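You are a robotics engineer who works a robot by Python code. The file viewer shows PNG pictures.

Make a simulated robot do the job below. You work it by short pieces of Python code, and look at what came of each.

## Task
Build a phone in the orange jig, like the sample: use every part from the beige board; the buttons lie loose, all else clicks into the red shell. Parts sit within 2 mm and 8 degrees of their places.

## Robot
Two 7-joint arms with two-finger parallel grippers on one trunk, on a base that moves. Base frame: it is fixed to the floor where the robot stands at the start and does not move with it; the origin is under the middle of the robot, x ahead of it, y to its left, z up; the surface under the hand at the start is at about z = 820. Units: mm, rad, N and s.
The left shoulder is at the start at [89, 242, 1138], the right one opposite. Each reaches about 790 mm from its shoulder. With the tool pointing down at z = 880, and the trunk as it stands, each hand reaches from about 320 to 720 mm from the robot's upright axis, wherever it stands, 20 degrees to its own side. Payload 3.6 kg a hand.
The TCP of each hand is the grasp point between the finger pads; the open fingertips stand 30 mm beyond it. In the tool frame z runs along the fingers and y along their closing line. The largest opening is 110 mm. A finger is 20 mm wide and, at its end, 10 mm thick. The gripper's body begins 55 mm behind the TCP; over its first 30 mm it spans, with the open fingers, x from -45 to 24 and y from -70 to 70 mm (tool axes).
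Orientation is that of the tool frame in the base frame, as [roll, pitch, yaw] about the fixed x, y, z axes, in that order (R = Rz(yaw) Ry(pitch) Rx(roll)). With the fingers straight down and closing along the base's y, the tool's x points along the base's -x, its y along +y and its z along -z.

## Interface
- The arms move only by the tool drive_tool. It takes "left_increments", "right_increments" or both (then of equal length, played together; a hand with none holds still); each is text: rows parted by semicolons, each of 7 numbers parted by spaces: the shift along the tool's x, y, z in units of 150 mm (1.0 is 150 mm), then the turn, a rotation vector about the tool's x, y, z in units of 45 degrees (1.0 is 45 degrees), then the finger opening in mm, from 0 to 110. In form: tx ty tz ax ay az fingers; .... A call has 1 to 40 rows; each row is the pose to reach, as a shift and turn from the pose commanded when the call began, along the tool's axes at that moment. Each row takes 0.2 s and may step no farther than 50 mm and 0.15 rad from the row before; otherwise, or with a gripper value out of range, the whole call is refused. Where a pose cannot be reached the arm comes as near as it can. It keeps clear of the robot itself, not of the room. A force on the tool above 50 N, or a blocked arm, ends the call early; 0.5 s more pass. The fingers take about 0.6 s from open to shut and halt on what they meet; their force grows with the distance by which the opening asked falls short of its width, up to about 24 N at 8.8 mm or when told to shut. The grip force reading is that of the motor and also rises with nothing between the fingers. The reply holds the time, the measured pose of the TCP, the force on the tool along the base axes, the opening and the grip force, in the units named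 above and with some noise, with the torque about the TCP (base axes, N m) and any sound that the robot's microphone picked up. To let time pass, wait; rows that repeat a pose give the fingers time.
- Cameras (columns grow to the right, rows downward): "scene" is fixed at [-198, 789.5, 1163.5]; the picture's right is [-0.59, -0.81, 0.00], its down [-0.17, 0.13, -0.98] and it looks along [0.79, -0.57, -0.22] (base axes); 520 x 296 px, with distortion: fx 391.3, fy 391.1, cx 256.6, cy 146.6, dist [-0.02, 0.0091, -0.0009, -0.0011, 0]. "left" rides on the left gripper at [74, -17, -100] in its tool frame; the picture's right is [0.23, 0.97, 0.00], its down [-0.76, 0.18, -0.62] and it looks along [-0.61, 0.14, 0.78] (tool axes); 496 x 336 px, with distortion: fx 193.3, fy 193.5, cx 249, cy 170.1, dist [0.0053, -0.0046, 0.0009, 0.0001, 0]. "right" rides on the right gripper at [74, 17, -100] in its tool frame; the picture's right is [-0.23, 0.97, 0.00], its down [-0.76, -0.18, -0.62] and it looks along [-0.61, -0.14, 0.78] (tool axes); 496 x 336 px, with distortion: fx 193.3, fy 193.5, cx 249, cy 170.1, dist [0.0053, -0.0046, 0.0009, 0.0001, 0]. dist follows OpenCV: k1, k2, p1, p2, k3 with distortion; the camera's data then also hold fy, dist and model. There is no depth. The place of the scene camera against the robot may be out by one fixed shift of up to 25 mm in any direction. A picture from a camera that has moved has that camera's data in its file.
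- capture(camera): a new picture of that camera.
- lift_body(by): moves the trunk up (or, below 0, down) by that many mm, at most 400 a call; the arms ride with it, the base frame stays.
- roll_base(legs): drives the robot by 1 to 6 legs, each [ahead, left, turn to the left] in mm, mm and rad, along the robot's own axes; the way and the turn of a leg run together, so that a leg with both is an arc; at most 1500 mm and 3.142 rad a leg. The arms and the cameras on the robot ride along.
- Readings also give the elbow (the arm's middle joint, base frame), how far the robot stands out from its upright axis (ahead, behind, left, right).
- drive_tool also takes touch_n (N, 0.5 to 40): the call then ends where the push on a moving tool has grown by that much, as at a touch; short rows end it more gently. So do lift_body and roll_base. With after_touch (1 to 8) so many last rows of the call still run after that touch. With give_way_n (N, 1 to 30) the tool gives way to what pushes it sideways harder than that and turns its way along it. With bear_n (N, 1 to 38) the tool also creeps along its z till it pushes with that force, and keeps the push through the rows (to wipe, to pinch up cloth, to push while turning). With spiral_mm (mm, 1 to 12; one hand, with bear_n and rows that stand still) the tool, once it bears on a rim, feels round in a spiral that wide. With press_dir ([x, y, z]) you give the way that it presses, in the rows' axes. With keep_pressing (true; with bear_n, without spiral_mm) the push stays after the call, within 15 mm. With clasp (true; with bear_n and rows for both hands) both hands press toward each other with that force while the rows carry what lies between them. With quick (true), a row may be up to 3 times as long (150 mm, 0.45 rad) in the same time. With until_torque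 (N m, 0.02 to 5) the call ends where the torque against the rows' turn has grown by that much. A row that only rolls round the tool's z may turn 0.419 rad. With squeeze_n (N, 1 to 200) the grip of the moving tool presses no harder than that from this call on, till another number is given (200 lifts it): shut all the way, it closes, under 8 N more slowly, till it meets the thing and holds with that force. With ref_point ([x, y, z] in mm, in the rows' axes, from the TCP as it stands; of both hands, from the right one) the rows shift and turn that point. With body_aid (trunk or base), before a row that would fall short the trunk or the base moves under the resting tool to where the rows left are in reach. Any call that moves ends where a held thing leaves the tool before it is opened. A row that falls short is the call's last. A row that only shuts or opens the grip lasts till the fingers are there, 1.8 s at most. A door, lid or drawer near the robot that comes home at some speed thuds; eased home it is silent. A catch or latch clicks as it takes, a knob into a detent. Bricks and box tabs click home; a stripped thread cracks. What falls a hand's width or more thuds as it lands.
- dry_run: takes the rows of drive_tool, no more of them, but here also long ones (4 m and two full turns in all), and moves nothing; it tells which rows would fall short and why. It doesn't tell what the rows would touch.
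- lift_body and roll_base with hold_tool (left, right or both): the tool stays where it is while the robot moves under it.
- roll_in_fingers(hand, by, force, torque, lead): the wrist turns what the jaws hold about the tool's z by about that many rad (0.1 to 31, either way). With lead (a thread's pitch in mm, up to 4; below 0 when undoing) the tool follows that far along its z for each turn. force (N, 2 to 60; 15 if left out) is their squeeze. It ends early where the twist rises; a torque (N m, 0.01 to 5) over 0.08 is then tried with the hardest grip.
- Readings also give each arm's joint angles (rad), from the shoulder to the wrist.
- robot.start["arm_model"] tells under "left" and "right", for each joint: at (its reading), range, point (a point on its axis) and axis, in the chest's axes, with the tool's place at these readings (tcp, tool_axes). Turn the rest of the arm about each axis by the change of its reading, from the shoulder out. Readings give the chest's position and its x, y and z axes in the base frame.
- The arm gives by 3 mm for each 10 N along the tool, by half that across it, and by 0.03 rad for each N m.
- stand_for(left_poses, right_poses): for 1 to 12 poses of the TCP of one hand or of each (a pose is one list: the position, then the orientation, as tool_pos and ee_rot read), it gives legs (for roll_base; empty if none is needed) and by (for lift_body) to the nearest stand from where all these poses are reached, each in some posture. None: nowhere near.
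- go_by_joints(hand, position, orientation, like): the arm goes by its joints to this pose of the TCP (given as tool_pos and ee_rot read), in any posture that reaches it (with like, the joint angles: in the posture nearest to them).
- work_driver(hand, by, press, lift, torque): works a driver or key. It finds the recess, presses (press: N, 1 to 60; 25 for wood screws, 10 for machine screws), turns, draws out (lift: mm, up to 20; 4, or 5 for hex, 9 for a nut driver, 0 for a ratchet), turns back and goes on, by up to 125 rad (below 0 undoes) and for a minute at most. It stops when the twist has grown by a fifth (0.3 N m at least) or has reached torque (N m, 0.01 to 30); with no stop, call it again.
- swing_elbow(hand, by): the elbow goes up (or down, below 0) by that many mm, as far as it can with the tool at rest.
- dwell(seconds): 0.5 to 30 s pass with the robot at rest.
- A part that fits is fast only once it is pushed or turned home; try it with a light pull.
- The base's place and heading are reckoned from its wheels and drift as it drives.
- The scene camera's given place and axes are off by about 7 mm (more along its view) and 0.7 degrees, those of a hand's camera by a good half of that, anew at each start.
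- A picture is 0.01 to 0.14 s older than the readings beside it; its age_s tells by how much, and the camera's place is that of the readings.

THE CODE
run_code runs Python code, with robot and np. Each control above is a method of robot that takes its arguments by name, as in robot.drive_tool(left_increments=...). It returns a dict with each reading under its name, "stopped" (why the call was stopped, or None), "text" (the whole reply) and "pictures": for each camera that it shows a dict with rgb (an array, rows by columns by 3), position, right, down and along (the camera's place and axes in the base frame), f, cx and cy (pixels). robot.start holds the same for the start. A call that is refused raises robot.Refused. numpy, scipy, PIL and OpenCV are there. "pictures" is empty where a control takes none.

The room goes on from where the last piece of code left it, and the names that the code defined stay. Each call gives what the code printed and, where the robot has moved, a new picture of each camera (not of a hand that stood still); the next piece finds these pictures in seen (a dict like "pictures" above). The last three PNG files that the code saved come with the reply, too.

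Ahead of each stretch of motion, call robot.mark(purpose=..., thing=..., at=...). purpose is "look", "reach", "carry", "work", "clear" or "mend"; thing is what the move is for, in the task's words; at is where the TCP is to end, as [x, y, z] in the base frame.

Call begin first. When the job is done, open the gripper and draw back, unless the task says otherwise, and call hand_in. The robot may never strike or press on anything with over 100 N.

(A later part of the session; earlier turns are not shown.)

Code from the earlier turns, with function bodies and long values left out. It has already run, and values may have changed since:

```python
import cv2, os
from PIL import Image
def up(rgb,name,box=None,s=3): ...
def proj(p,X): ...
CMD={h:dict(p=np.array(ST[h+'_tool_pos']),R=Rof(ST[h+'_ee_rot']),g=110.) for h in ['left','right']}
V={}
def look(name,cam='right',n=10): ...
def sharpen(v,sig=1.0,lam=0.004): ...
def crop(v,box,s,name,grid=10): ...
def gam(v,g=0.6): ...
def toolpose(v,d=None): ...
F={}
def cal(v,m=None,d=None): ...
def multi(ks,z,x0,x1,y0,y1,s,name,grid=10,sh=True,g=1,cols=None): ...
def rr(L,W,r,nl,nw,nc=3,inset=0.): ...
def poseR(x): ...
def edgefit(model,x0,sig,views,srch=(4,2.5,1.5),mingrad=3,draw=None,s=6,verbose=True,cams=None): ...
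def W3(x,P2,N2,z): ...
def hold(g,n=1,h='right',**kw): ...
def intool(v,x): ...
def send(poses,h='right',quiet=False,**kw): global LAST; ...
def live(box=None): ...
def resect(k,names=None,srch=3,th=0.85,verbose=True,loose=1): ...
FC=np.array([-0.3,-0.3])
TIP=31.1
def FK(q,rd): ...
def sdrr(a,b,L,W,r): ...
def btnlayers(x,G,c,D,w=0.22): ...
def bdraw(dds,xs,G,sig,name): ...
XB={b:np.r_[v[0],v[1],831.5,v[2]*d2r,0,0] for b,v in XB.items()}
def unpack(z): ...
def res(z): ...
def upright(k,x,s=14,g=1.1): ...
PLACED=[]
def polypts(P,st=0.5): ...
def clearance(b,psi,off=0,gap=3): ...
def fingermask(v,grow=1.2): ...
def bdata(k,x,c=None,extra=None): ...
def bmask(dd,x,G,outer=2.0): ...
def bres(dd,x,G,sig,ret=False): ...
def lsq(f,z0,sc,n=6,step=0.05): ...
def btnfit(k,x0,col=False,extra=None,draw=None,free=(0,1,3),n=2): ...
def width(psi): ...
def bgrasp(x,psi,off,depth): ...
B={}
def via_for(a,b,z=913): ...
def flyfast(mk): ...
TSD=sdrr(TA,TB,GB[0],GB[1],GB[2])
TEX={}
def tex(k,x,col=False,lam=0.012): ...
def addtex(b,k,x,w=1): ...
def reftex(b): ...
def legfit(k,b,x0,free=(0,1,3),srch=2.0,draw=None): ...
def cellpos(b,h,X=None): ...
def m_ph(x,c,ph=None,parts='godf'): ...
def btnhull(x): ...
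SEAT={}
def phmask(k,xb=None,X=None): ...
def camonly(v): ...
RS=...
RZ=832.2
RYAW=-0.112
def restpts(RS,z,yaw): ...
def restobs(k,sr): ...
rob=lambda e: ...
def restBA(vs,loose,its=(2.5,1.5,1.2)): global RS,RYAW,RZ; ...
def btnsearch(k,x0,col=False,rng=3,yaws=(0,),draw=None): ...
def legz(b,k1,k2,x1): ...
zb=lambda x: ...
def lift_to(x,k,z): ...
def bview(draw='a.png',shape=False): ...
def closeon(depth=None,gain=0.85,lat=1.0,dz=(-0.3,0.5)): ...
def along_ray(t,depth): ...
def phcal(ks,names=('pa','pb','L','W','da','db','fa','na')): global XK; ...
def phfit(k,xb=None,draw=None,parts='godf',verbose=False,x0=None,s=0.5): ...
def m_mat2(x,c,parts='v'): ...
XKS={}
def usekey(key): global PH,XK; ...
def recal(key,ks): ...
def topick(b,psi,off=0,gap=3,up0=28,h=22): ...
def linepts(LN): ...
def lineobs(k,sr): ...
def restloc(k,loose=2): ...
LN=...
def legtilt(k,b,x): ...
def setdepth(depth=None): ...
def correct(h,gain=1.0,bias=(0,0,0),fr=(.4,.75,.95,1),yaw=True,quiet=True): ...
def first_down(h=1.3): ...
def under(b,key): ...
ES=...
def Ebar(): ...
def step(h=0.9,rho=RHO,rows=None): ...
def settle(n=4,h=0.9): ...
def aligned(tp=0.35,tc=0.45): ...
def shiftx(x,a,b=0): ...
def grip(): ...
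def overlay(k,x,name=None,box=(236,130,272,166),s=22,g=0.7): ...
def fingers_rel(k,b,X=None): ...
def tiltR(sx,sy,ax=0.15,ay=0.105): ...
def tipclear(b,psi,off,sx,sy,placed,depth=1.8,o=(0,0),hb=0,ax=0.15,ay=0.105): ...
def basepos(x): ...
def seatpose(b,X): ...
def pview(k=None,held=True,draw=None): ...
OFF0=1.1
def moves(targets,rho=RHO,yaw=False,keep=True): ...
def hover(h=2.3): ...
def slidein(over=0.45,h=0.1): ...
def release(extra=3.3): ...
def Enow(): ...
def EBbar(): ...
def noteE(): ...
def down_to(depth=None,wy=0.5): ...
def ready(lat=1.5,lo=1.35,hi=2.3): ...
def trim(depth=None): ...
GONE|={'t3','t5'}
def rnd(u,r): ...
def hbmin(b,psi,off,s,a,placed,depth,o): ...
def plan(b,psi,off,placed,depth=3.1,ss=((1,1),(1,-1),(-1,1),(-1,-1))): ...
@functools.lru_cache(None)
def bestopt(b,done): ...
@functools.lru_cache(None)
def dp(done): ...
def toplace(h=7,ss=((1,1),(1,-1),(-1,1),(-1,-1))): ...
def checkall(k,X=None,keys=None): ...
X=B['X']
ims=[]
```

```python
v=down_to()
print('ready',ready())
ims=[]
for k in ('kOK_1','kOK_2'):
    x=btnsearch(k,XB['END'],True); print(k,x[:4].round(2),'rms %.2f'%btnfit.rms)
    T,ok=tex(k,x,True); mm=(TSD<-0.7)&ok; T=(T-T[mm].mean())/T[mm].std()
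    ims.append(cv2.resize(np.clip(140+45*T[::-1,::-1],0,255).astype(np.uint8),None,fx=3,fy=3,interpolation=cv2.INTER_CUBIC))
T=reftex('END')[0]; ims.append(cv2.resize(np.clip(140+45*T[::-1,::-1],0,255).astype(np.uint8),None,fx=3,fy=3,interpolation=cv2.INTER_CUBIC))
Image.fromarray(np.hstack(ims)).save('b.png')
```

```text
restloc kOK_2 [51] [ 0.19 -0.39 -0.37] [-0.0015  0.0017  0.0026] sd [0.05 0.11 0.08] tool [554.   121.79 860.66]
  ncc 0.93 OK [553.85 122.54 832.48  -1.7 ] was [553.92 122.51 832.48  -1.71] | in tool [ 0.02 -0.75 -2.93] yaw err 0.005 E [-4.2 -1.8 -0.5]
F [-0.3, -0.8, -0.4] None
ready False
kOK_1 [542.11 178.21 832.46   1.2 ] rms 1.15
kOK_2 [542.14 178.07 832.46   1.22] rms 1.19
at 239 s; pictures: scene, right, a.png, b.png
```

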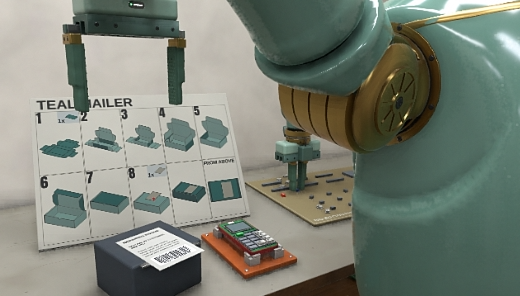

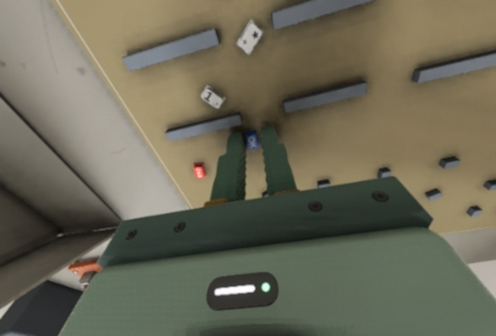

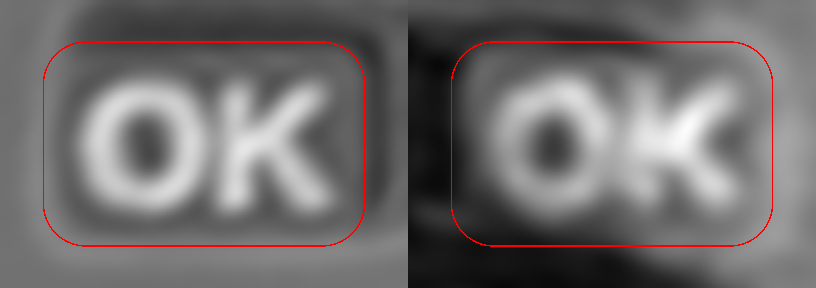

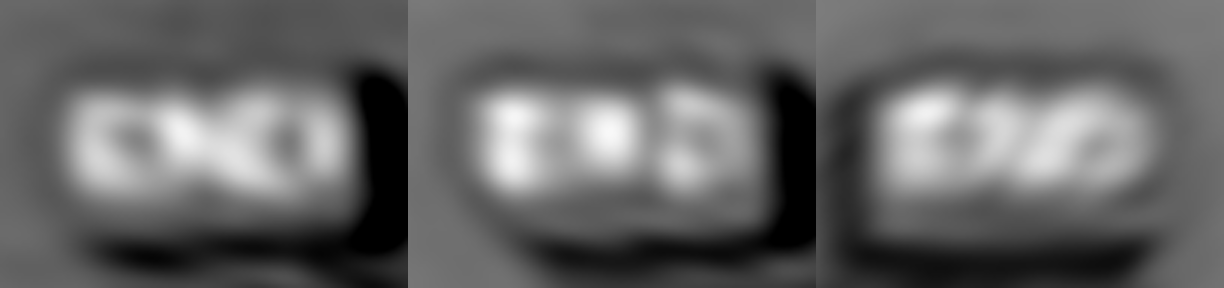

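```python
v=trim()
if ready(hi=2.5): v=grip()
```

```text
trim [-0.    0.59  0.54]
restloc kOK_3 [47] [ 0.06 -0.78 -0.72] [-0.0018  0.0013  0.0024] sd [0.05 0.1  0.08] tool [553.42 122.31 861.  ]
  ncc 0.94 OK [553.83 122.49 832.48  -1.7 ] was [553.85 122.54 832.48  -1.71] | in tool [ 0.64 -0.29 -2.58] yaw err 0.004 E [-4.8 -1.8 -0.7]
F [-0.1, 0.8, -0.1] None
at 240 s; pictures: scene, a.png
```

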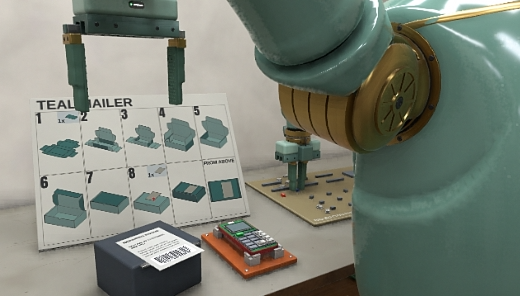

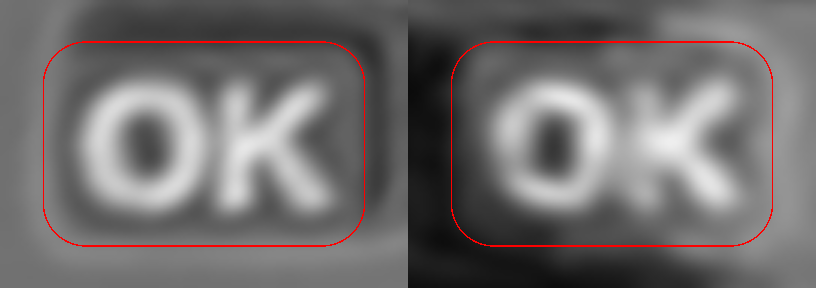

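```python
v=grip()
for d in (2.6,3.1,3.6): print(d,(along_ray(B['t'],d)-B['t0']).round(2))
```

```text
t=241.3 pos [553.0, 124.1, 862.3] cmd [558.2 124.1 861.7] phi 172.1 zaxis [ 0.0035 -0.0041] F [-0.3, 0.8, 0.1] M [0.0, 0.0, -0.04] open 7.2 grip 6.5 q [1.4, 0.64, -1.33, 1.62, -2.5, 1.95, 0.55]
    ['right_mean force: [0.12, -0.04, 0.17]']
restloc kOK_4 [45] [ 0.56 -0.65 -0.47] [-0.001   0.0003  0.0002] sd [0.05 0.1  0.09] tool [553.57 122.48 861.3 ]
  ncc 0.94 OK [553.25 122.73 832.48  -1.72] was [553.83 122.49 832.48  -1.7 ] | in tool [-0.16 -0.04 -2.29] yaw err -0.012 E [-4.6 -1.7 -0.4]
tool moved [0.15 0.17 0.29] along-pad change -0.81 (same depth -0.63) tilt before 0.003 after 0.004
2.6 [-0.62  0.28 -0.02]
3.1 [-0.34  0.34 -0.52]
3.6 [-0.05  0.39 -1.02]
at 241 s; pictures: scene, right, a.png, b.png
```

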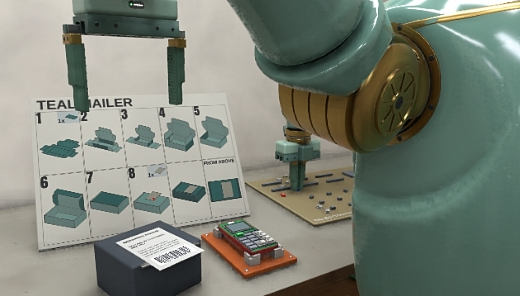

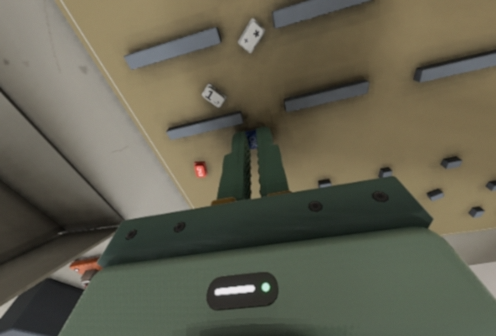

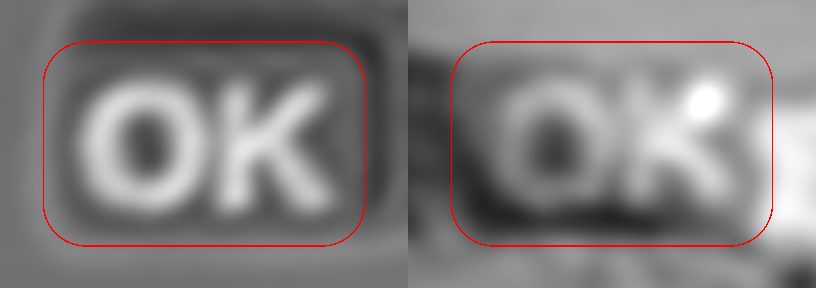

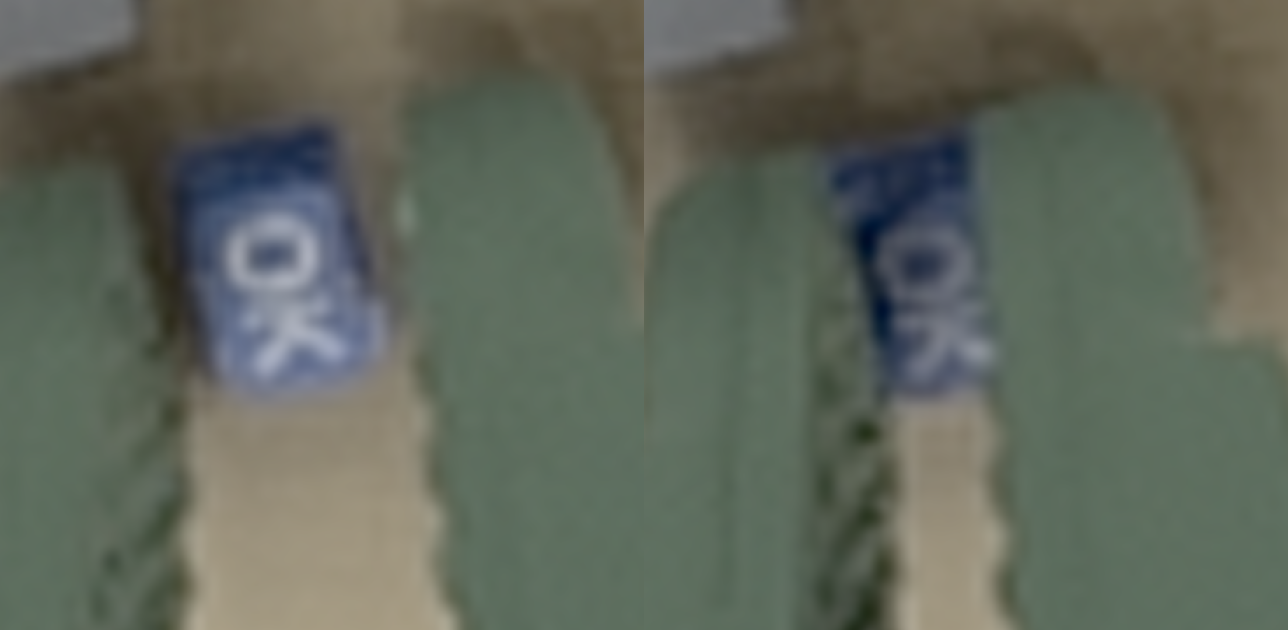

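```python
setdepth(3.4); GONE.add('ok')
for k in ('kOK_1','kOK_2'):
    x=btnsearch(k,XB['END'],True); addtex('END',k,x,1.5)
XB['END'][:2]=[542.15,178.12]; XB['END'][3]=1.22
v=toplace()
up(gam(sharpen(v,0.8,0.008),0.8)['rgb'],'b.png',s=4,box=(130,40,380,240))
```

```text
depth 3.40 in tool [ 0.48  0.08 -3.4 ]
corner depth 1.7 hb 0.19 s (1, 1) slopes (0.19, 0.13)
t=244.9 pos [364.4, 417.4, 891.6] cmd [368.1 415.9 897.3] phi -93.4 zaxis [-0.1911 -0.1211] F [-0.1, 0.2, 0.4] M [-0.01, -0.01, -0.01] open 7.2 grip 5.7 q [1.61, -0.22, -1.61, 1.35, -2.17, 2.0, -0.49]
qOK_5 base offset [-2.62  0.7   3.18] yaw -0.018 tilt 0.04 | ncc 0.95 slip [-0.09  0.01] | mat [ 0.98 -0.84  0.17  0.  ] E [-3.2   1.63 -5.64 -0.02] F [-0.1, 0.2, 0.4]
at 245 s; pictures: scene, right, a.png, s.png, b.png
```

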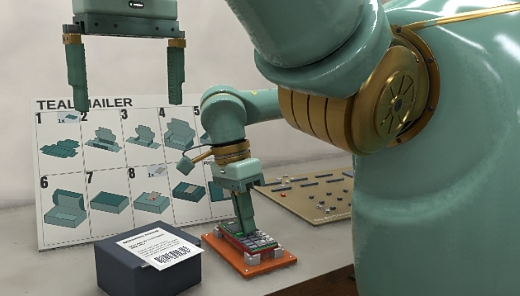

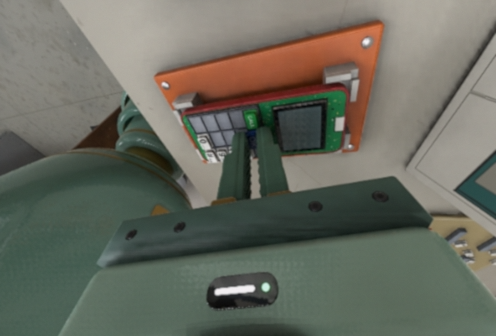

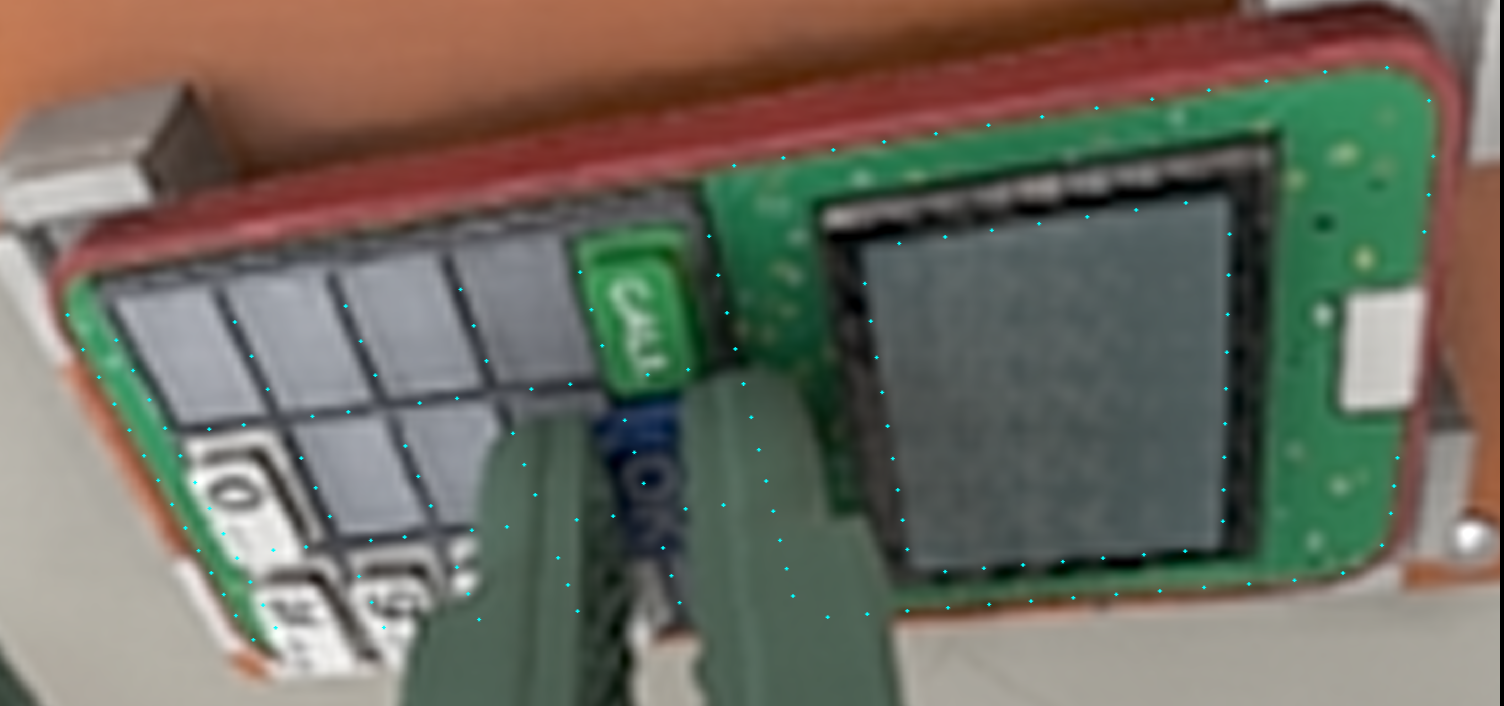

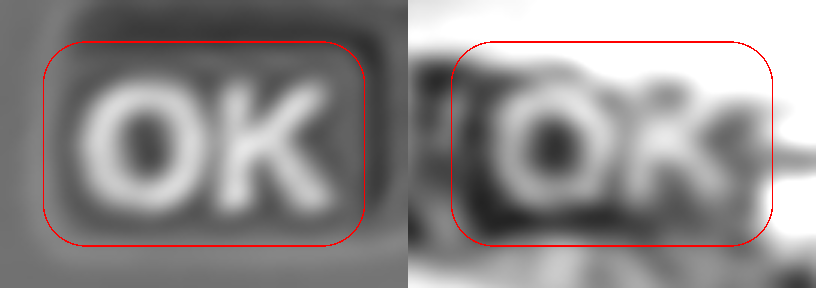

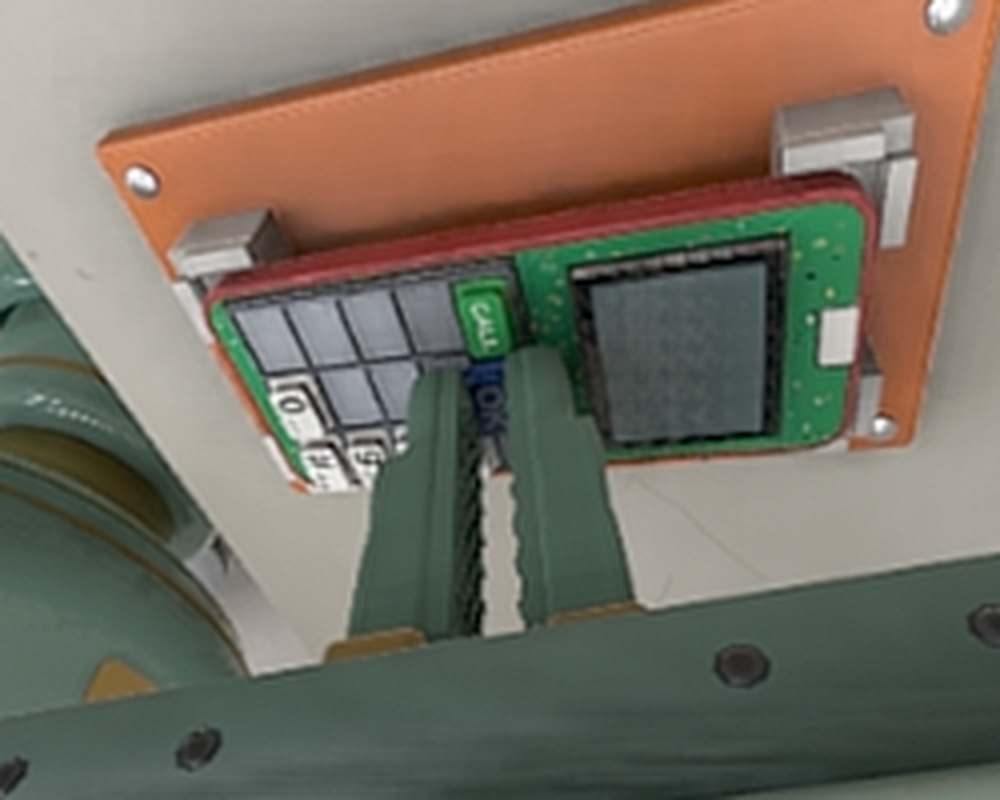

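```python
def hover(h=None,rho=0.62):
    h=B['hc']+0.8 if h is None else h
    t=np.r_[-OFF0*B['s'],h]; o=B['o']; return moves([o+(t-o)*[.7,.7,.5],o+(t-o)*[1,1,.9],t],yaw=True,rho=rho)
v=hover(3.0)
```

```text
move [ 0.77 -0.96 -1.65] turn 0.018
qOK_6 base offset [-0.76 -0.8   3.89] yaw -0.000 tilt 0.05 | ncc 0.94 slip [-0.09  0.  ] | mat [ 1.   -0.73  0.36  0.  ] E [-2.32  1.07 -3.28 -0.02] F [0.4, -0.4, 0.4]
at 246 s; pictures: scene, s.png
```

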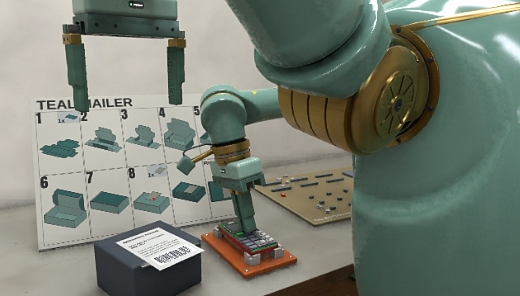

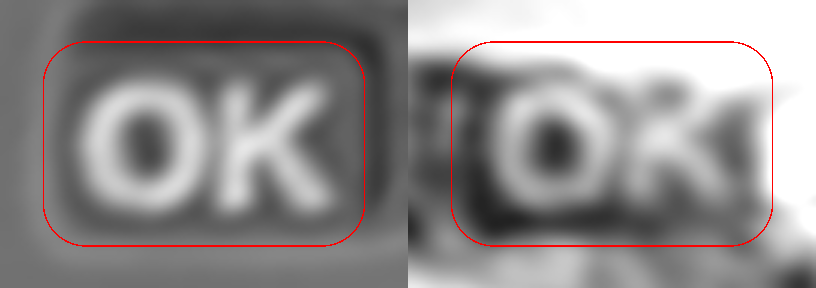

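```python
B['Es']+= [B['E'][:3]]*1
v=slidein(0.45,B['hb']+0.1)
```

```text
move [ 1.12  1.67 -4.26] turn 0.000
qOK_7 base offset [-0.06 -0.09  0.28] yaw -0.000 tilt 0.05 | ncc 0.94 slip [-0.05  0.02] | mat [ 1.04 -0.79  0.27  0.  ] E [-2.66  0.04 -2.63 -0.02] F [0.3, -0.9, 1.1]
at 247 s; pictures: scene, right, s.png
```

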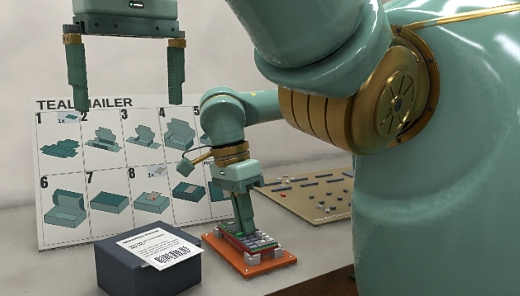

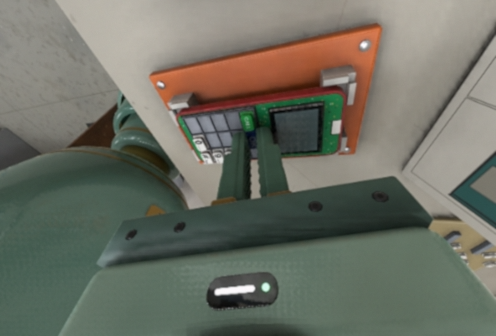

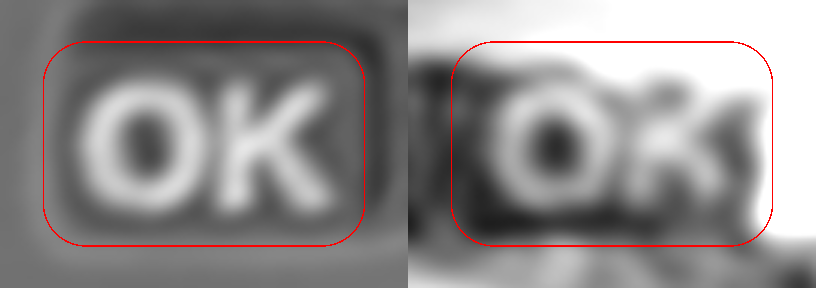

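```python
def release(extra=3.3,snug=None):
    b=B['b']; c=CMD['right']; o0=B['o'].copy()
    if snug is not None:
        d=poseR(B['X'])@np.r_[snug*B['s']-o0[:2],min(0,B['hb']-o0[2])]; d[:2]+=0.4*(B['E'][:2]-Ebar()[:2]); print('snug',d.round(2)); send([(c['p']+d,c['R'],c['g'])],quiet=True)
    robot.mark(purpose='clear',thing='button '+b,at=c['p'].round(1).tolist())
    r=hold(width(B['psi'])+extra,n=1)
    v=pview(held=False); SEAT[b]=(B['o'].copy(),B['dy'],B['tilt'],o0)
    a=crop(gam(sharpen(v,0.75,0.005),0.7),(205,100,305,180),9,None,grid=0); uv=proj(cal(B['k']),B['xb'][:3]); Image.fromarray(np.hstack([a,overlay(B['k'],B['xb'],box=tuple(np.r_[uv-18,uv+18].round()),s=20)])).save('b.png'); return v
v=release(snug=0.4)
```

```text
snug [ 0.23  0.41 -0.09]
t=247.9 pos [365.7, 416.8, 890.6] cmd [370.2 417.  891.3] phi -92.3 zaxis [-0.1907 -0.1236] F [-0.8, 0.6, -0.3] M [0.03, 0.01, 0.0] open 11.8 grip 0.0 q [1.61, -0.22, -1.62, 1.34, -2.17, 2.0, -0.51]
    ['right_mean force: [-0.79, -0.13, 0.28]']
qOK_8 base offset [-0.16  0.42 -2.2 ] yaw 0.002 tilt 0.01 | ncc 0.87  | mat [ 1.31 -1.    0.19  0.  ] E [-3.6   0.24 -2.23 -0.02] F [-0.8, 0.6, -0.3]
at 248 s; pictures: scene, right, s.png, b.png
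```

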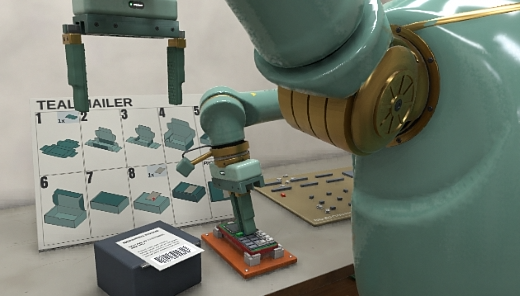

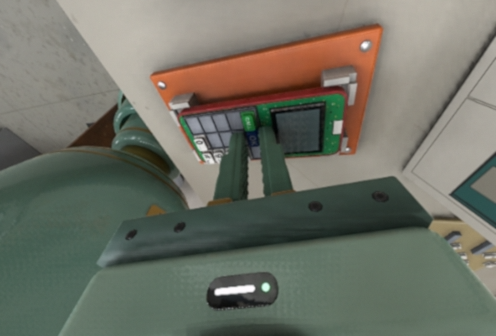

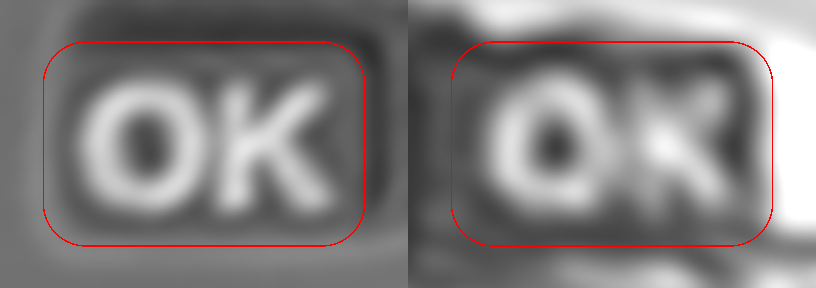

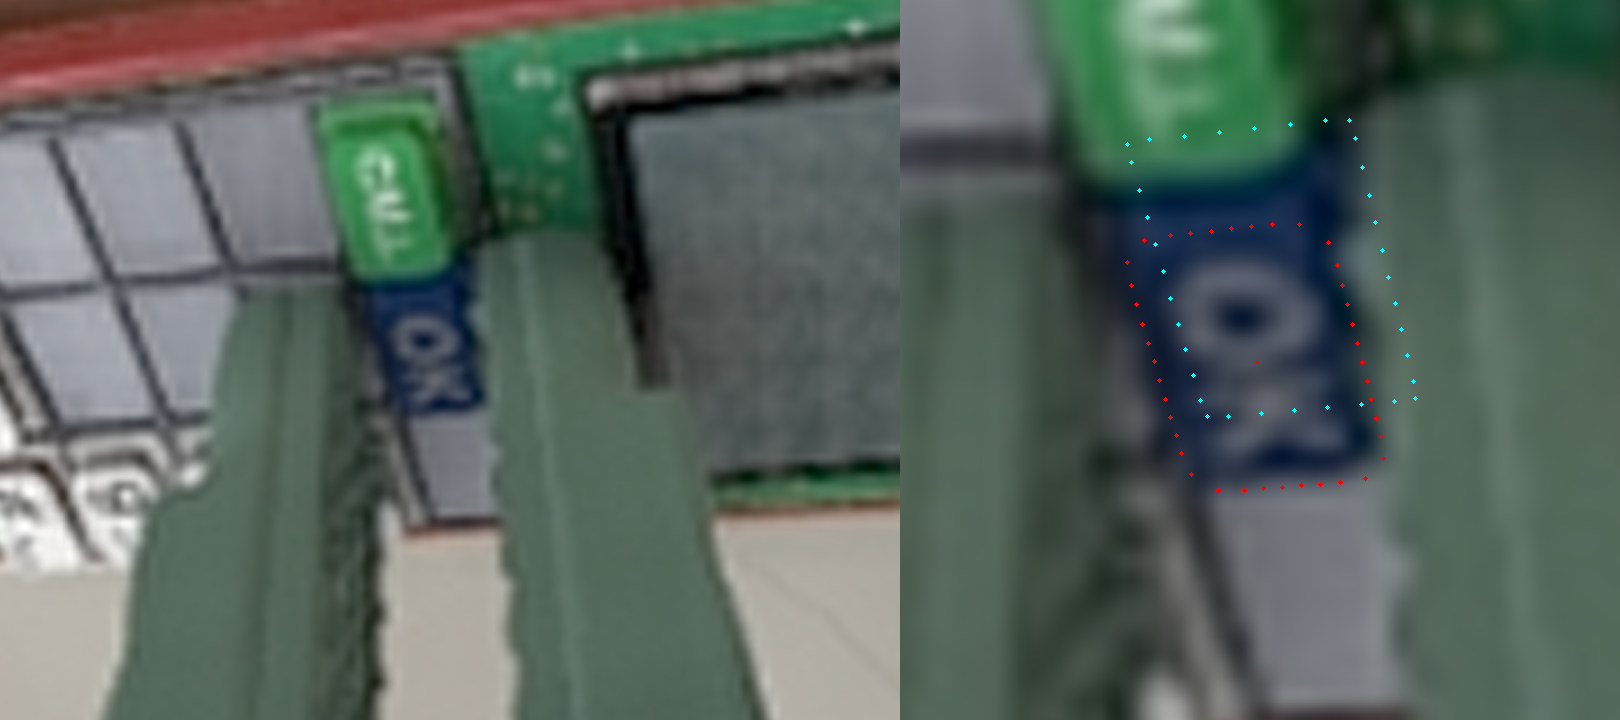

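```python
PLACED.append('OK')
def rebase(key,X,w=0.8):
    d=w*(X[:3]-XKS[key][:3]); d[2]*=0.5; XKS[key]=XKS[key].copy(); XKS[key][:3]+=d; ES[key]=[e+d for e in ES[key]]; usekey(key)
rebase(-1,B['X']); print(XKS[-1].round(2),np.mean(ES[-1],0).round(2))
print(plan('END',-np.pi/2,3,PLACED,3.3),plan('END',-np.pi/2,1,PLACED,3.3),plan('END',-np.pi/2,-3,PLACED,3.3))
DEPTH=1.9
v=topick('END',-np.pi/2,3,gap=3)
```

```text
[338.34 413.71 855.85  -0.07   0.     0.  ] [-0.8  -1.11 -1.93]
(np.float64(1.45), np.float64(0.45), (1, 1), (0.19, 0.13)) (np.float64(1.19), np.float64(0.49), (1, -1), (0.19, 0.1)) (np.float64(1.13), np.float64(0.77), (1, -1), (0.19, 0.13))
t=251.0 pos [542.8, 177.6, 880.5] cmd [548.3 178.8 882.9] phi -20.4 zaxis [-0.0001 -0.0059] F [-0.4, -0.2, -0.3] M [0.03, 0.02, -0.01] open 14.9 grip 0.0 q [1.76, 0.51, -1.78, 1.61, -2.07, 1.63, -2.07]
restloc kEND_1 [22] [-0.2  -1.83  0.56] [-0.0015  0.0005  0.0014] sd [0.37 0.68 0.56] tool [542.91 174.95 881.86]
  ncc 0.87 END [541.91 176.05 832.46   1.2 ] was [542.15 178.12 832.46   1.22] | in tool [ 1.69  1.33 18.29] yaw err -0.012 E [-5.4 -3.8 -1. ]
at 251 s; pictures: scene, right, a.png, b.png
```

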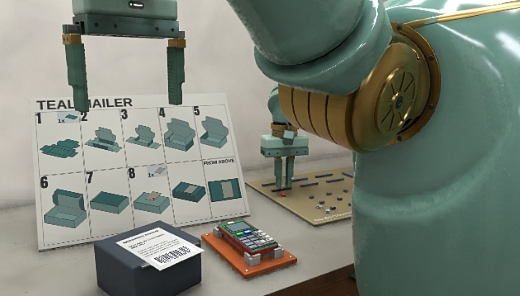

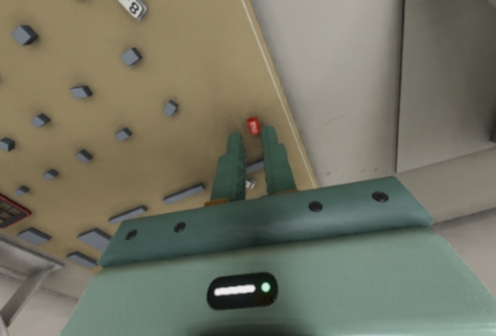

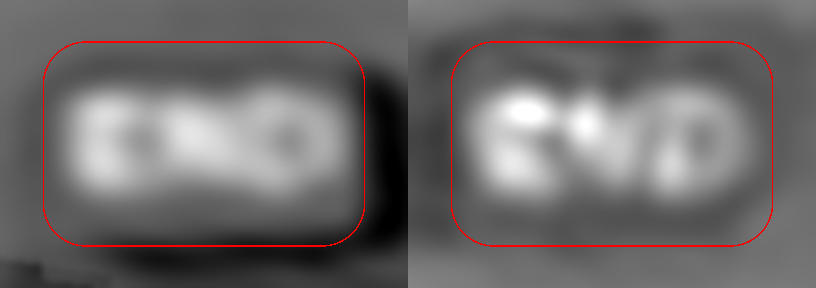

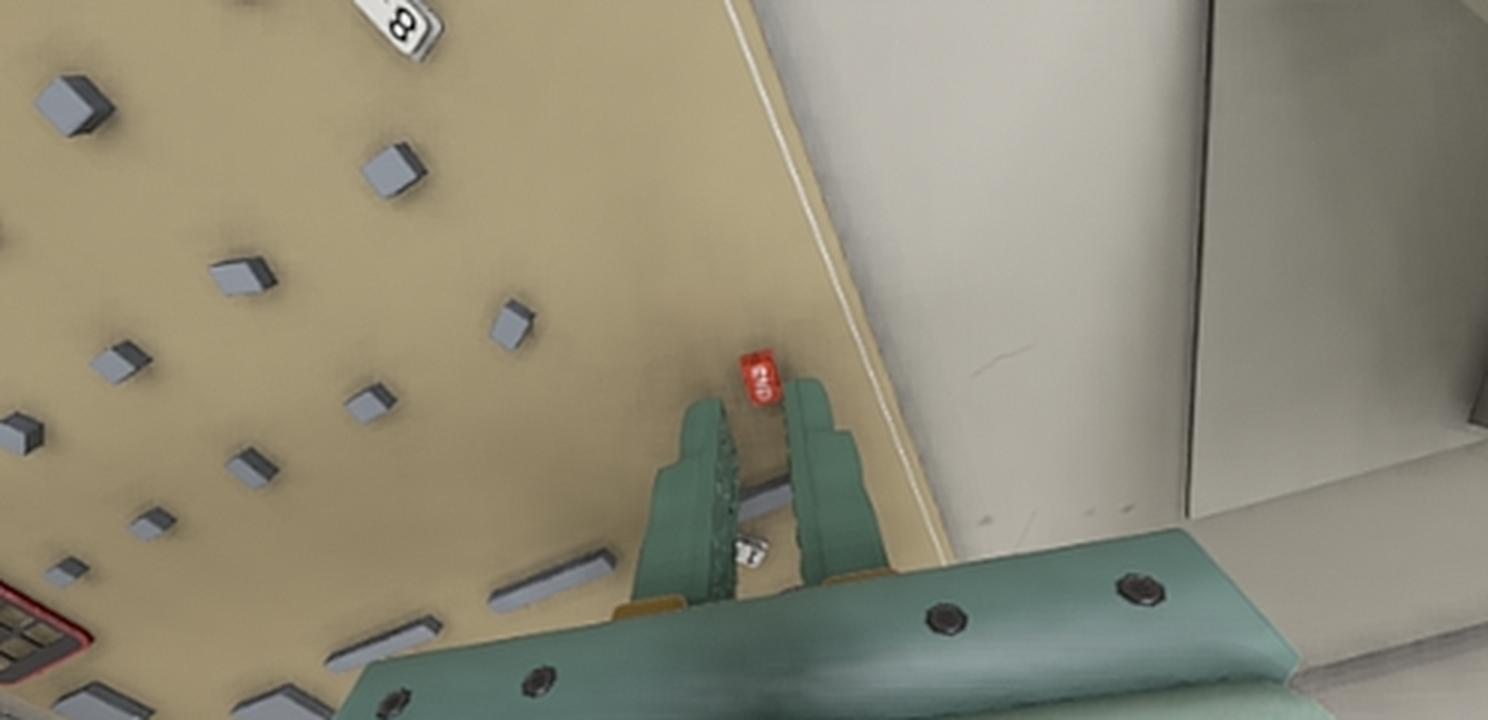

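```python
k='kEND_1'; d0=V[k]['d'].copy()
resect(k,live((-300,300)),loose=2); print(V[k]['d'],toolpose(V[k])[0])
x=btnsearch(k,XB['END'],True,draw='a.png'); print(x.round(2),btnfit.rms); print(legfit(k,'END',XB['END']).round(2))
```

```text
no features
[-0.19931546 -1.83244248  0.56312698 -0.00150185  0.00047021  0.00140048] [542.91134829 174.95191687 881.85918053]
[541.95 175.79 832.46   1.25   0.     0.  ] 1.0454716024542747
[541.91 176.05 832.46   1.2    0.     0.  ]
at 251 s; pictures: a.png
```

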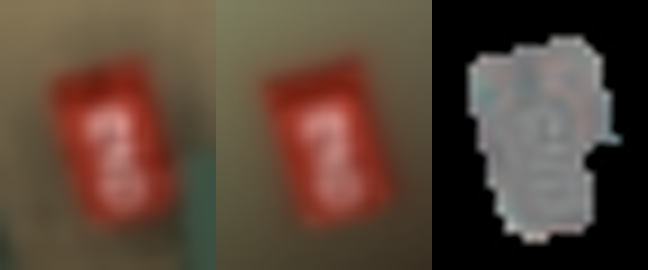

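```python
k='kEND_1'; V[k]['d']=d0.copy(); V[k]['d'][:2]+=[0.2,2.2]; V[k]['d'][2]=0
restloc(k); x=btnsearch(k,XB['END'],True); print(x.round(2))
c=cal(k); im=crop(gam(sharpen(c,0.8,0.008),0.8),(0,0,300,240),5,None,grid=0)
P=np.vstack([restpts(RS,RZ,RYAW)[0],linepts(LN)[0]]); uv=proj(c,P)
for p in uv:
    if 0<p[0]<300 and 0<p[1]<240: cv2.circle(im,tuple((p*5*16).astype(int)),20,(0,255,255),-1,cv2.LINE_AA,4)
Image.fromarray(im).save('a.png')
```

```text
restloc kEND_1 [22] [-0.18 -1.85  0.56] [-0.0014  0.0005  0.0011] sd [0.37 0.68 0.56] tool [542.93 174.93 881.85]
[541.96 175.78 832.46   1.24   0.     0.  ]
at 251 s; pictures: a.png
```

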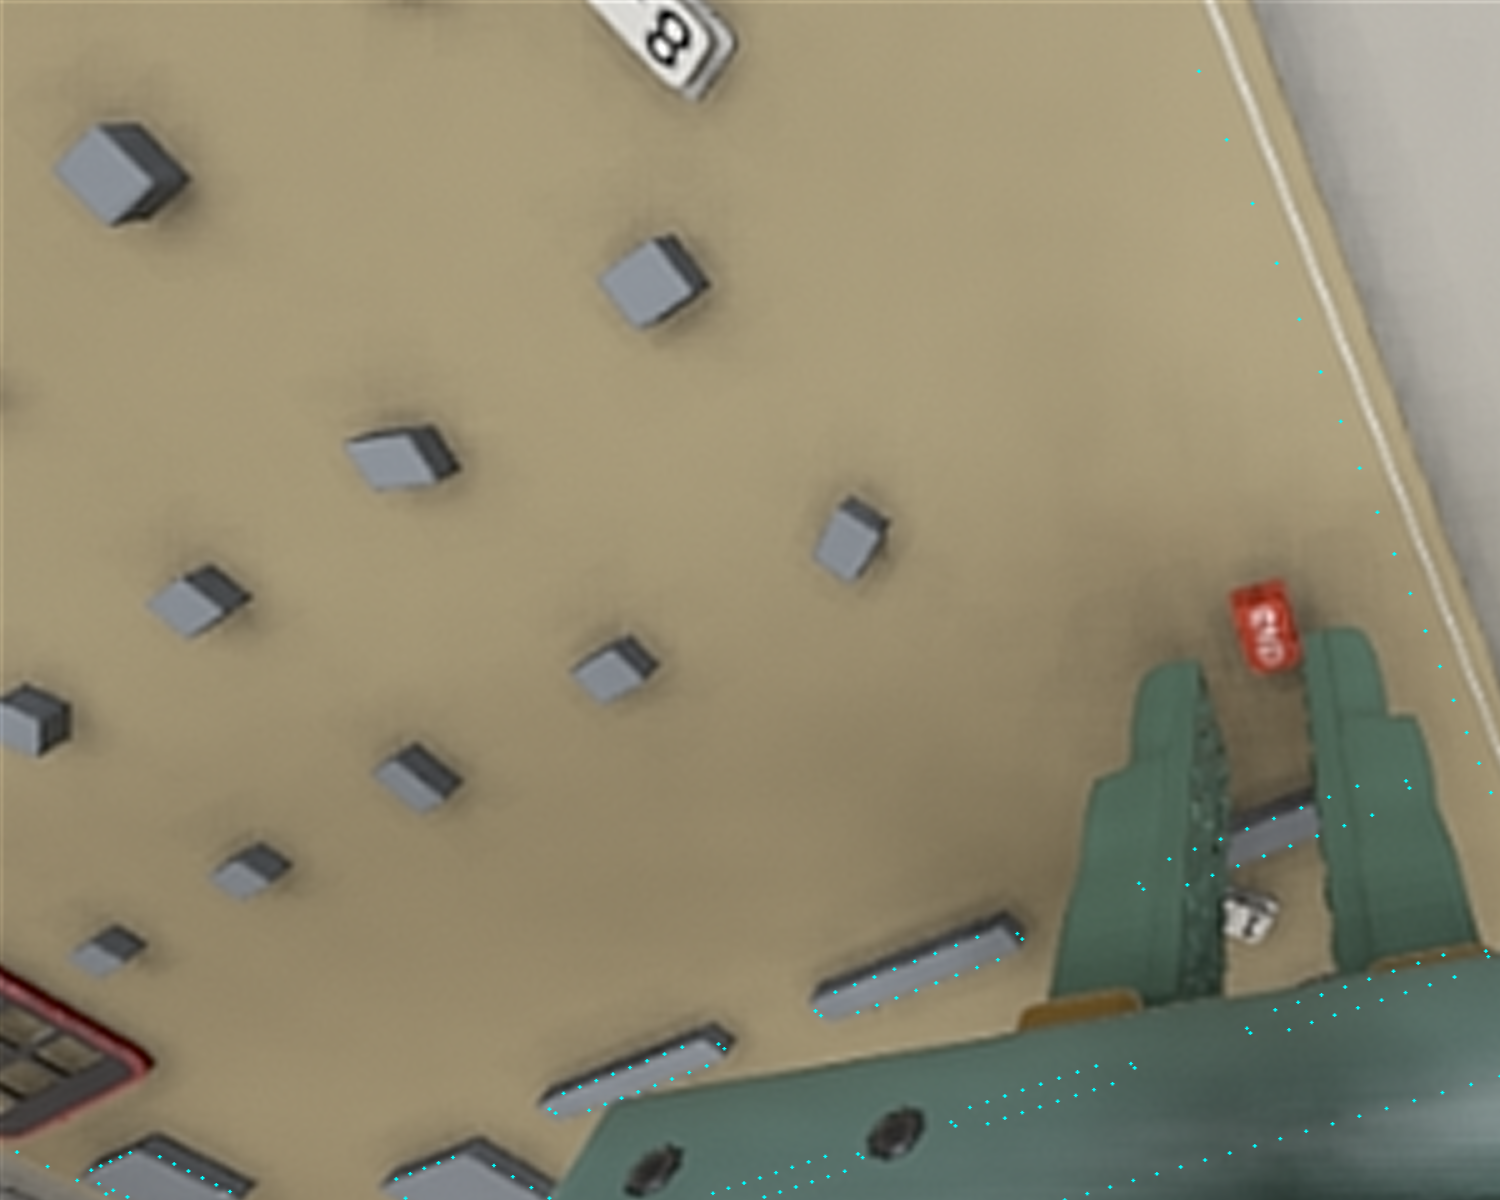

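```python
multi(['kEND_1','kOK_1','kOK_4','a3','a4','d1','m1','b1'],RZ,420,560,-20,200,2.2,'a.png',grid=20,cols=4)
```

```text
at 251 s; pictures: a.png
```

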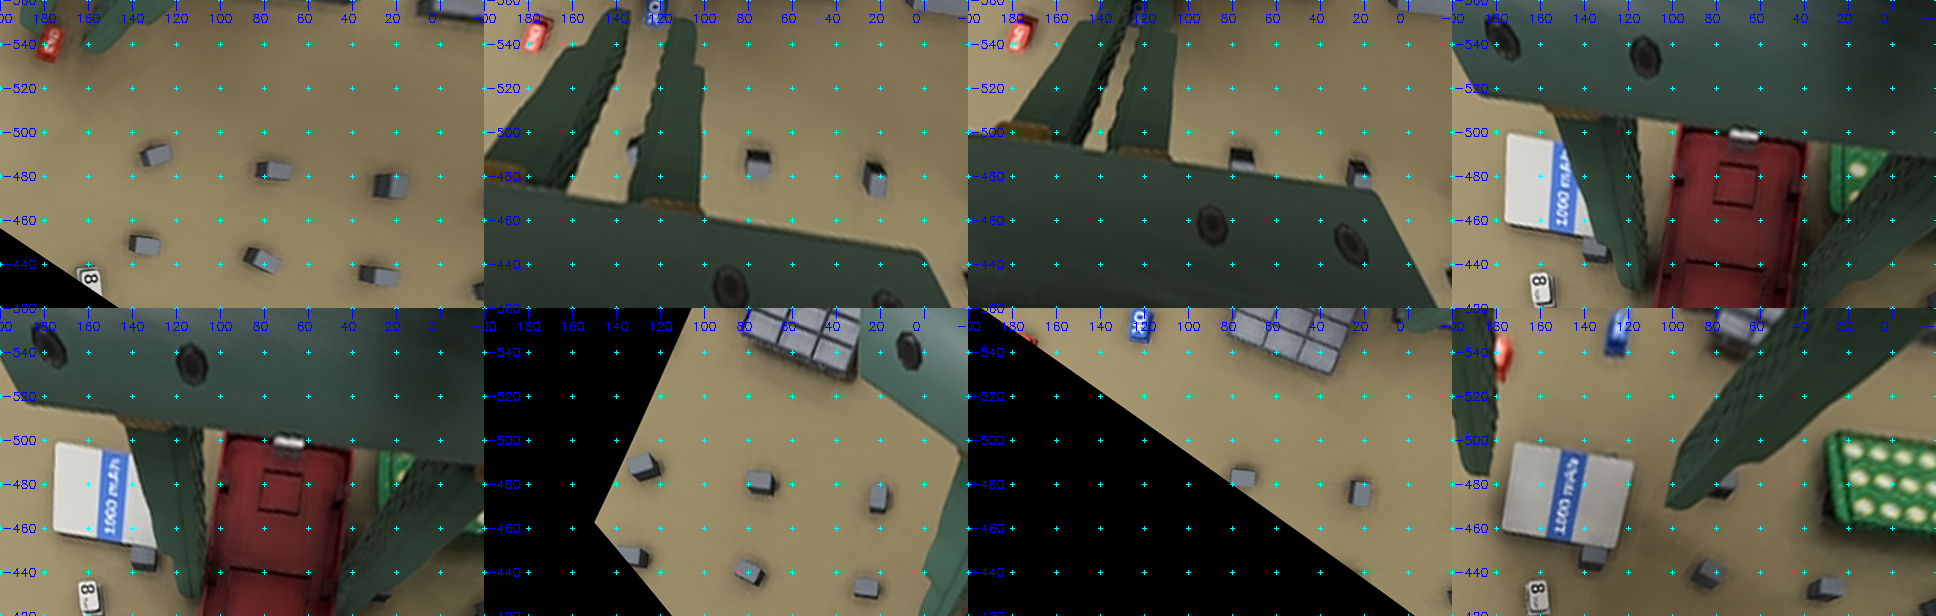

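```python
def post_model(x,c,L=None):
    P2,N2=rr(x[6],x[7],0.3,4,4,0,0.6); P,N=W3(x[:6],P2,N2,0); facing=((c['position']-P)*N[:,0]).sum(1)>0
    # top against the dark side where a side shows, else against the board
    return [(P[facing],N[facing],'lum',-1),(P[~facing],N[~facing],'blue',-1)]
POST={}
for n,(x0,y0,yaw,ks) in {'A':(483,76,0,['kOK_1','m1']),'B':(476,21,0,['kOK_1','m1']),'C':(489,127,0.3,['d1']),'D':(448,133,-0.1,['d1']),'E':(441,80,-0.4,['d1']),'G':(434,26,-0.1,['d1'])}.items():
    for k in ks+['kEND_1']:
        try:
            x=edgefit(post_model,[x0,y0,RZ,yaw,0,0,7.8,7.8],[2,2,.01,.2,1e-4,1e-4,1,1],[k],srch=(3,2,1.2),verbose=False,mingrad=2,draw='a.png' if (n,k)==('A','kOK_1') else None); print(n,k,x[[0,1,3,6,7]].round(2)); POST[n,k]=x
        except Exception as e: print(n,k,'fail',e)
```

```text
A kOK_1 [482.57  74.81  -0.12   7.69   9.87]
A m1 [482.5   76.21  -0.09   7.32   7.82]
A kEND_1 [482.81  74.59  -0.11   7.16   7.63]
B kOK_1 [475.38  20.75  -0.11  10.5    7.36]
B m1 fail index 4 is out of bounds for axis 0 with size 4
B kEND_1 fail index 11 is out of bounds for axis 0 with size 8
C d1 [489.76 127.88   0.36   7.55   7.71]
C kEND_1 [489.31 127.21   0.29   7.15  10.78]
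D d1 [447.73 133.19  -0.12   7.54   7.78]
D kEND_1 [447.91 132.78  -0.13   7.19  10.91]
E d1 [440.85  80.31  -0.46   7.16  10.82]
E kEND_1 [441.77  79.79  -0.46   7.34   7.82]
G d1 [433.45  26.44  -0.12   7.34  10.42]
G kEND_1 [433.45  24.05  -0.15   6.92  10.97]
at 251 s; pictures: a.png
```

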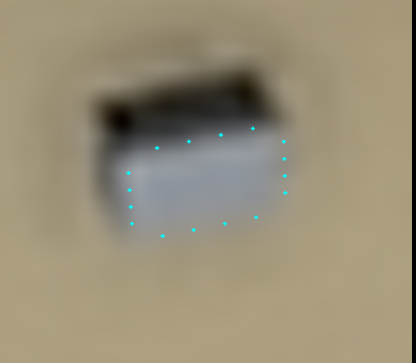

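```python
k='kEND_1'; V[k]['d']=np.array([0.0,0.3,0.3,-0.0014,0.0005,0.0011]); x=btnsearch(k,XB['END'],True); print(x.round(2))
V[k]['d'][:2]+=XB['END'][:2]-x[:2]; x=btnsearch(k,XB['END'],True); x[3]=1.23; print(x.round(2),V[k]['d'].round(3))
TEX['END']={}; addtex('END',k,x,2); B['x']=x
# posts as landmarks for the next views of this pick
print({a:b for a,b in F['n1'].items() if a!='obs'})
for n,X in {'pA':(482.6,76.2),'pC':(489.7,127.9),'pD':(447.8,133.2),'pE':(441.5,81.7),'pB':(476,22)}.items():
    X=np.r_[X,RZ]; F[n]=dict(F['n1']); F[n].update(X=X,half=7,obs={k:proj(cal(k),X),'d1':proj(cal('d1'),X)})
GONE.add('end')
def bview(draw='a.png',shape=False):
    b=B['b']; B['n']+=1; k='k%s_%d'%(b,B['n']); v=look(k,n=25); B['k']=k
    if B.get('lm') or not (XB[b][0]>470 and restloc(k)): resect(k,B.get('lm') or live((-300,300)),loose=2)
    x=legfit(k,b,XB[b],draw=draw); print('  ncc %.2f'%legfit.ncc,end=' ')
    B['x']=x; t,e=intool(v,x); B['t']=t; B['e']=e
    print(b,x[:4].round(2),'was',XB[b][:4].round(2),'| in tool',(t-np.r_[FC,TIP]).round(2),'yaw err %.3f'%((e[0]+B['psi']+np.pi)%(2*np.pi)-np.pi),'E',(toolpose(v)[0]-CMD['right']['p']).round(1))
    return v
B['lm']=['pA','pB','pC','pD','pE']
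v=down_to(wy=1); print(ready())
```

```text
[542.02 177.98 832.46   1.24   0.     0.  ]
[542.18 178.12 832.46   1.23   0.     0.  ] [ 0.131  0.438  0.3   -0.001  0.     0.001]
{'X': array([392.5,  31. , 833.3]), 'ref': 'k#_1', 'half': 7.5}
resect kEND_2 5 [-0.05  0.05  0.03] [-0.0002  0.0001  0.0012] rms 0.11 tool [545.7  176.33 860.55]
  ncc 0.85 END [542.27 178.31 832.46   1.24] was [542.18 178.12 832.46   1.23] | in tool [ 4.21  1.25 -3.02] yaw err 0.012 E [-3.5 -2.6 -1. ]
F [0.3, 0.2, 0.6] None
False
at 252 s; pictures: scene, right, a.png
```

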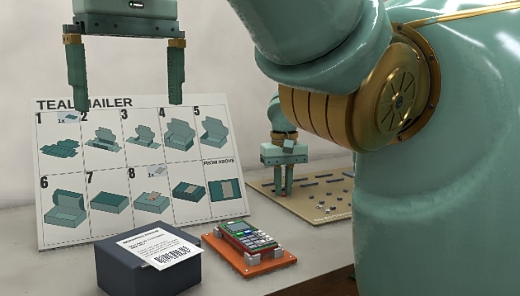

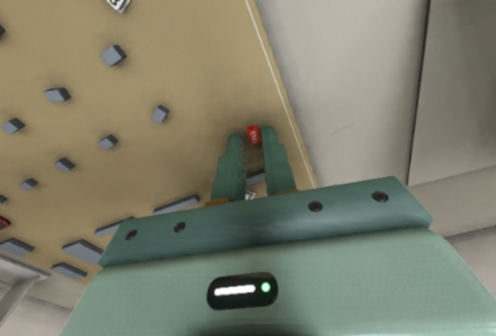

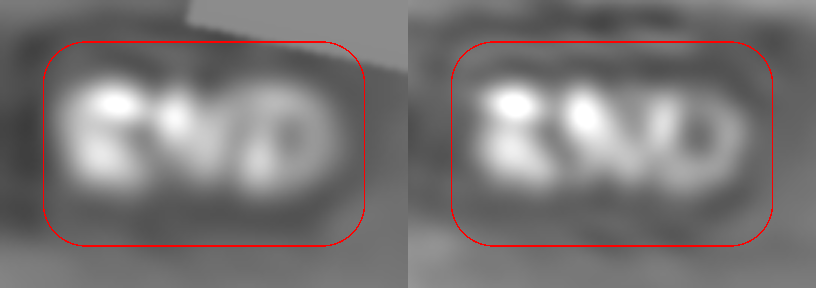

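```python
x=B['x'].copy(); x[:3]+=poseR(x)[:,0]*0.25; TEX['END']={}; addtex('END','kEND_2',x,2)
x1=legfit('kEND_1','END',x); addtex('END','kEND_1',x1,1)
B['x']=x; B['t'],B['e']=intool(V['kEND_2'],x); XB['END']=x.copy(); print((B['t']-np.r_[FC,TIP]).round(2))
B['Eb']+= [B['Eb'][-1]]*3
v=trim()
if ready(hi=2.6): v=grip(); print([(d,(along_ray(B['t'],d)-B['t0']).round(2)[0]) for d in (2.6,3.1,3.6)])
```

```text
[ 4.21  1.5  -3.02]
trim [0.62 1.16 0.76]
resect kEND_3 5 [0.15 0.53 0.45] [-0.0019  0.0008 -0.    ] rms 0.15 tool [546.54 177.71 861.12]
  ncc 0.72 END [542.21 178.51 832.46   1.31] was [542.35 178.55 832.46   1.24] | in tool [ 4.69 -0.12 -2.44] yaw err 0.078 E [-3.3 -2.4 -1.2]
F [-0.7, 0.4, -0.1] None
t=253.6 pos [546.8, 177.4, 861.2] cmd [549.8 180.1 862.3] phi -19.6 zaxis [-0.0007 -0.0078] F [-1.5, -0.8, -0.2] M [0.01, -0.01, 0.04] open 7.7 grip 4.3 q [1.72, 0.5, -1.8, 1.57, -2.08, 1.59, -2.08]
    ['right_mean force: [0.05, -0.09, 0.15]']
resect kEND_4 5 [0.16 0.47 0.39] [-0.0024  0.0006 -0.0011] rms 0.23 tool [546.94 177.25 861.21]
  ncc 0.82 END [543.19 177.79 832.46   1.28] was [542.21 178.51 832.46   1.31] | in tool [ 4.06 -0.16 -2.35] yaw err 0.049 E [-2.9 -2.9 -1.1]
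tool moved [ 0.4  -0.46  0.09] along-pad change -0.63 (same depth -0.58) tilt before -0.051 after 0.001
[(2.6, np.float64(-0.49)), (3.1, np.float64(-0.22)), (3.6, np.float64(0.05))]
at 254 s; pictures: scene, right, a.png, b.png
```

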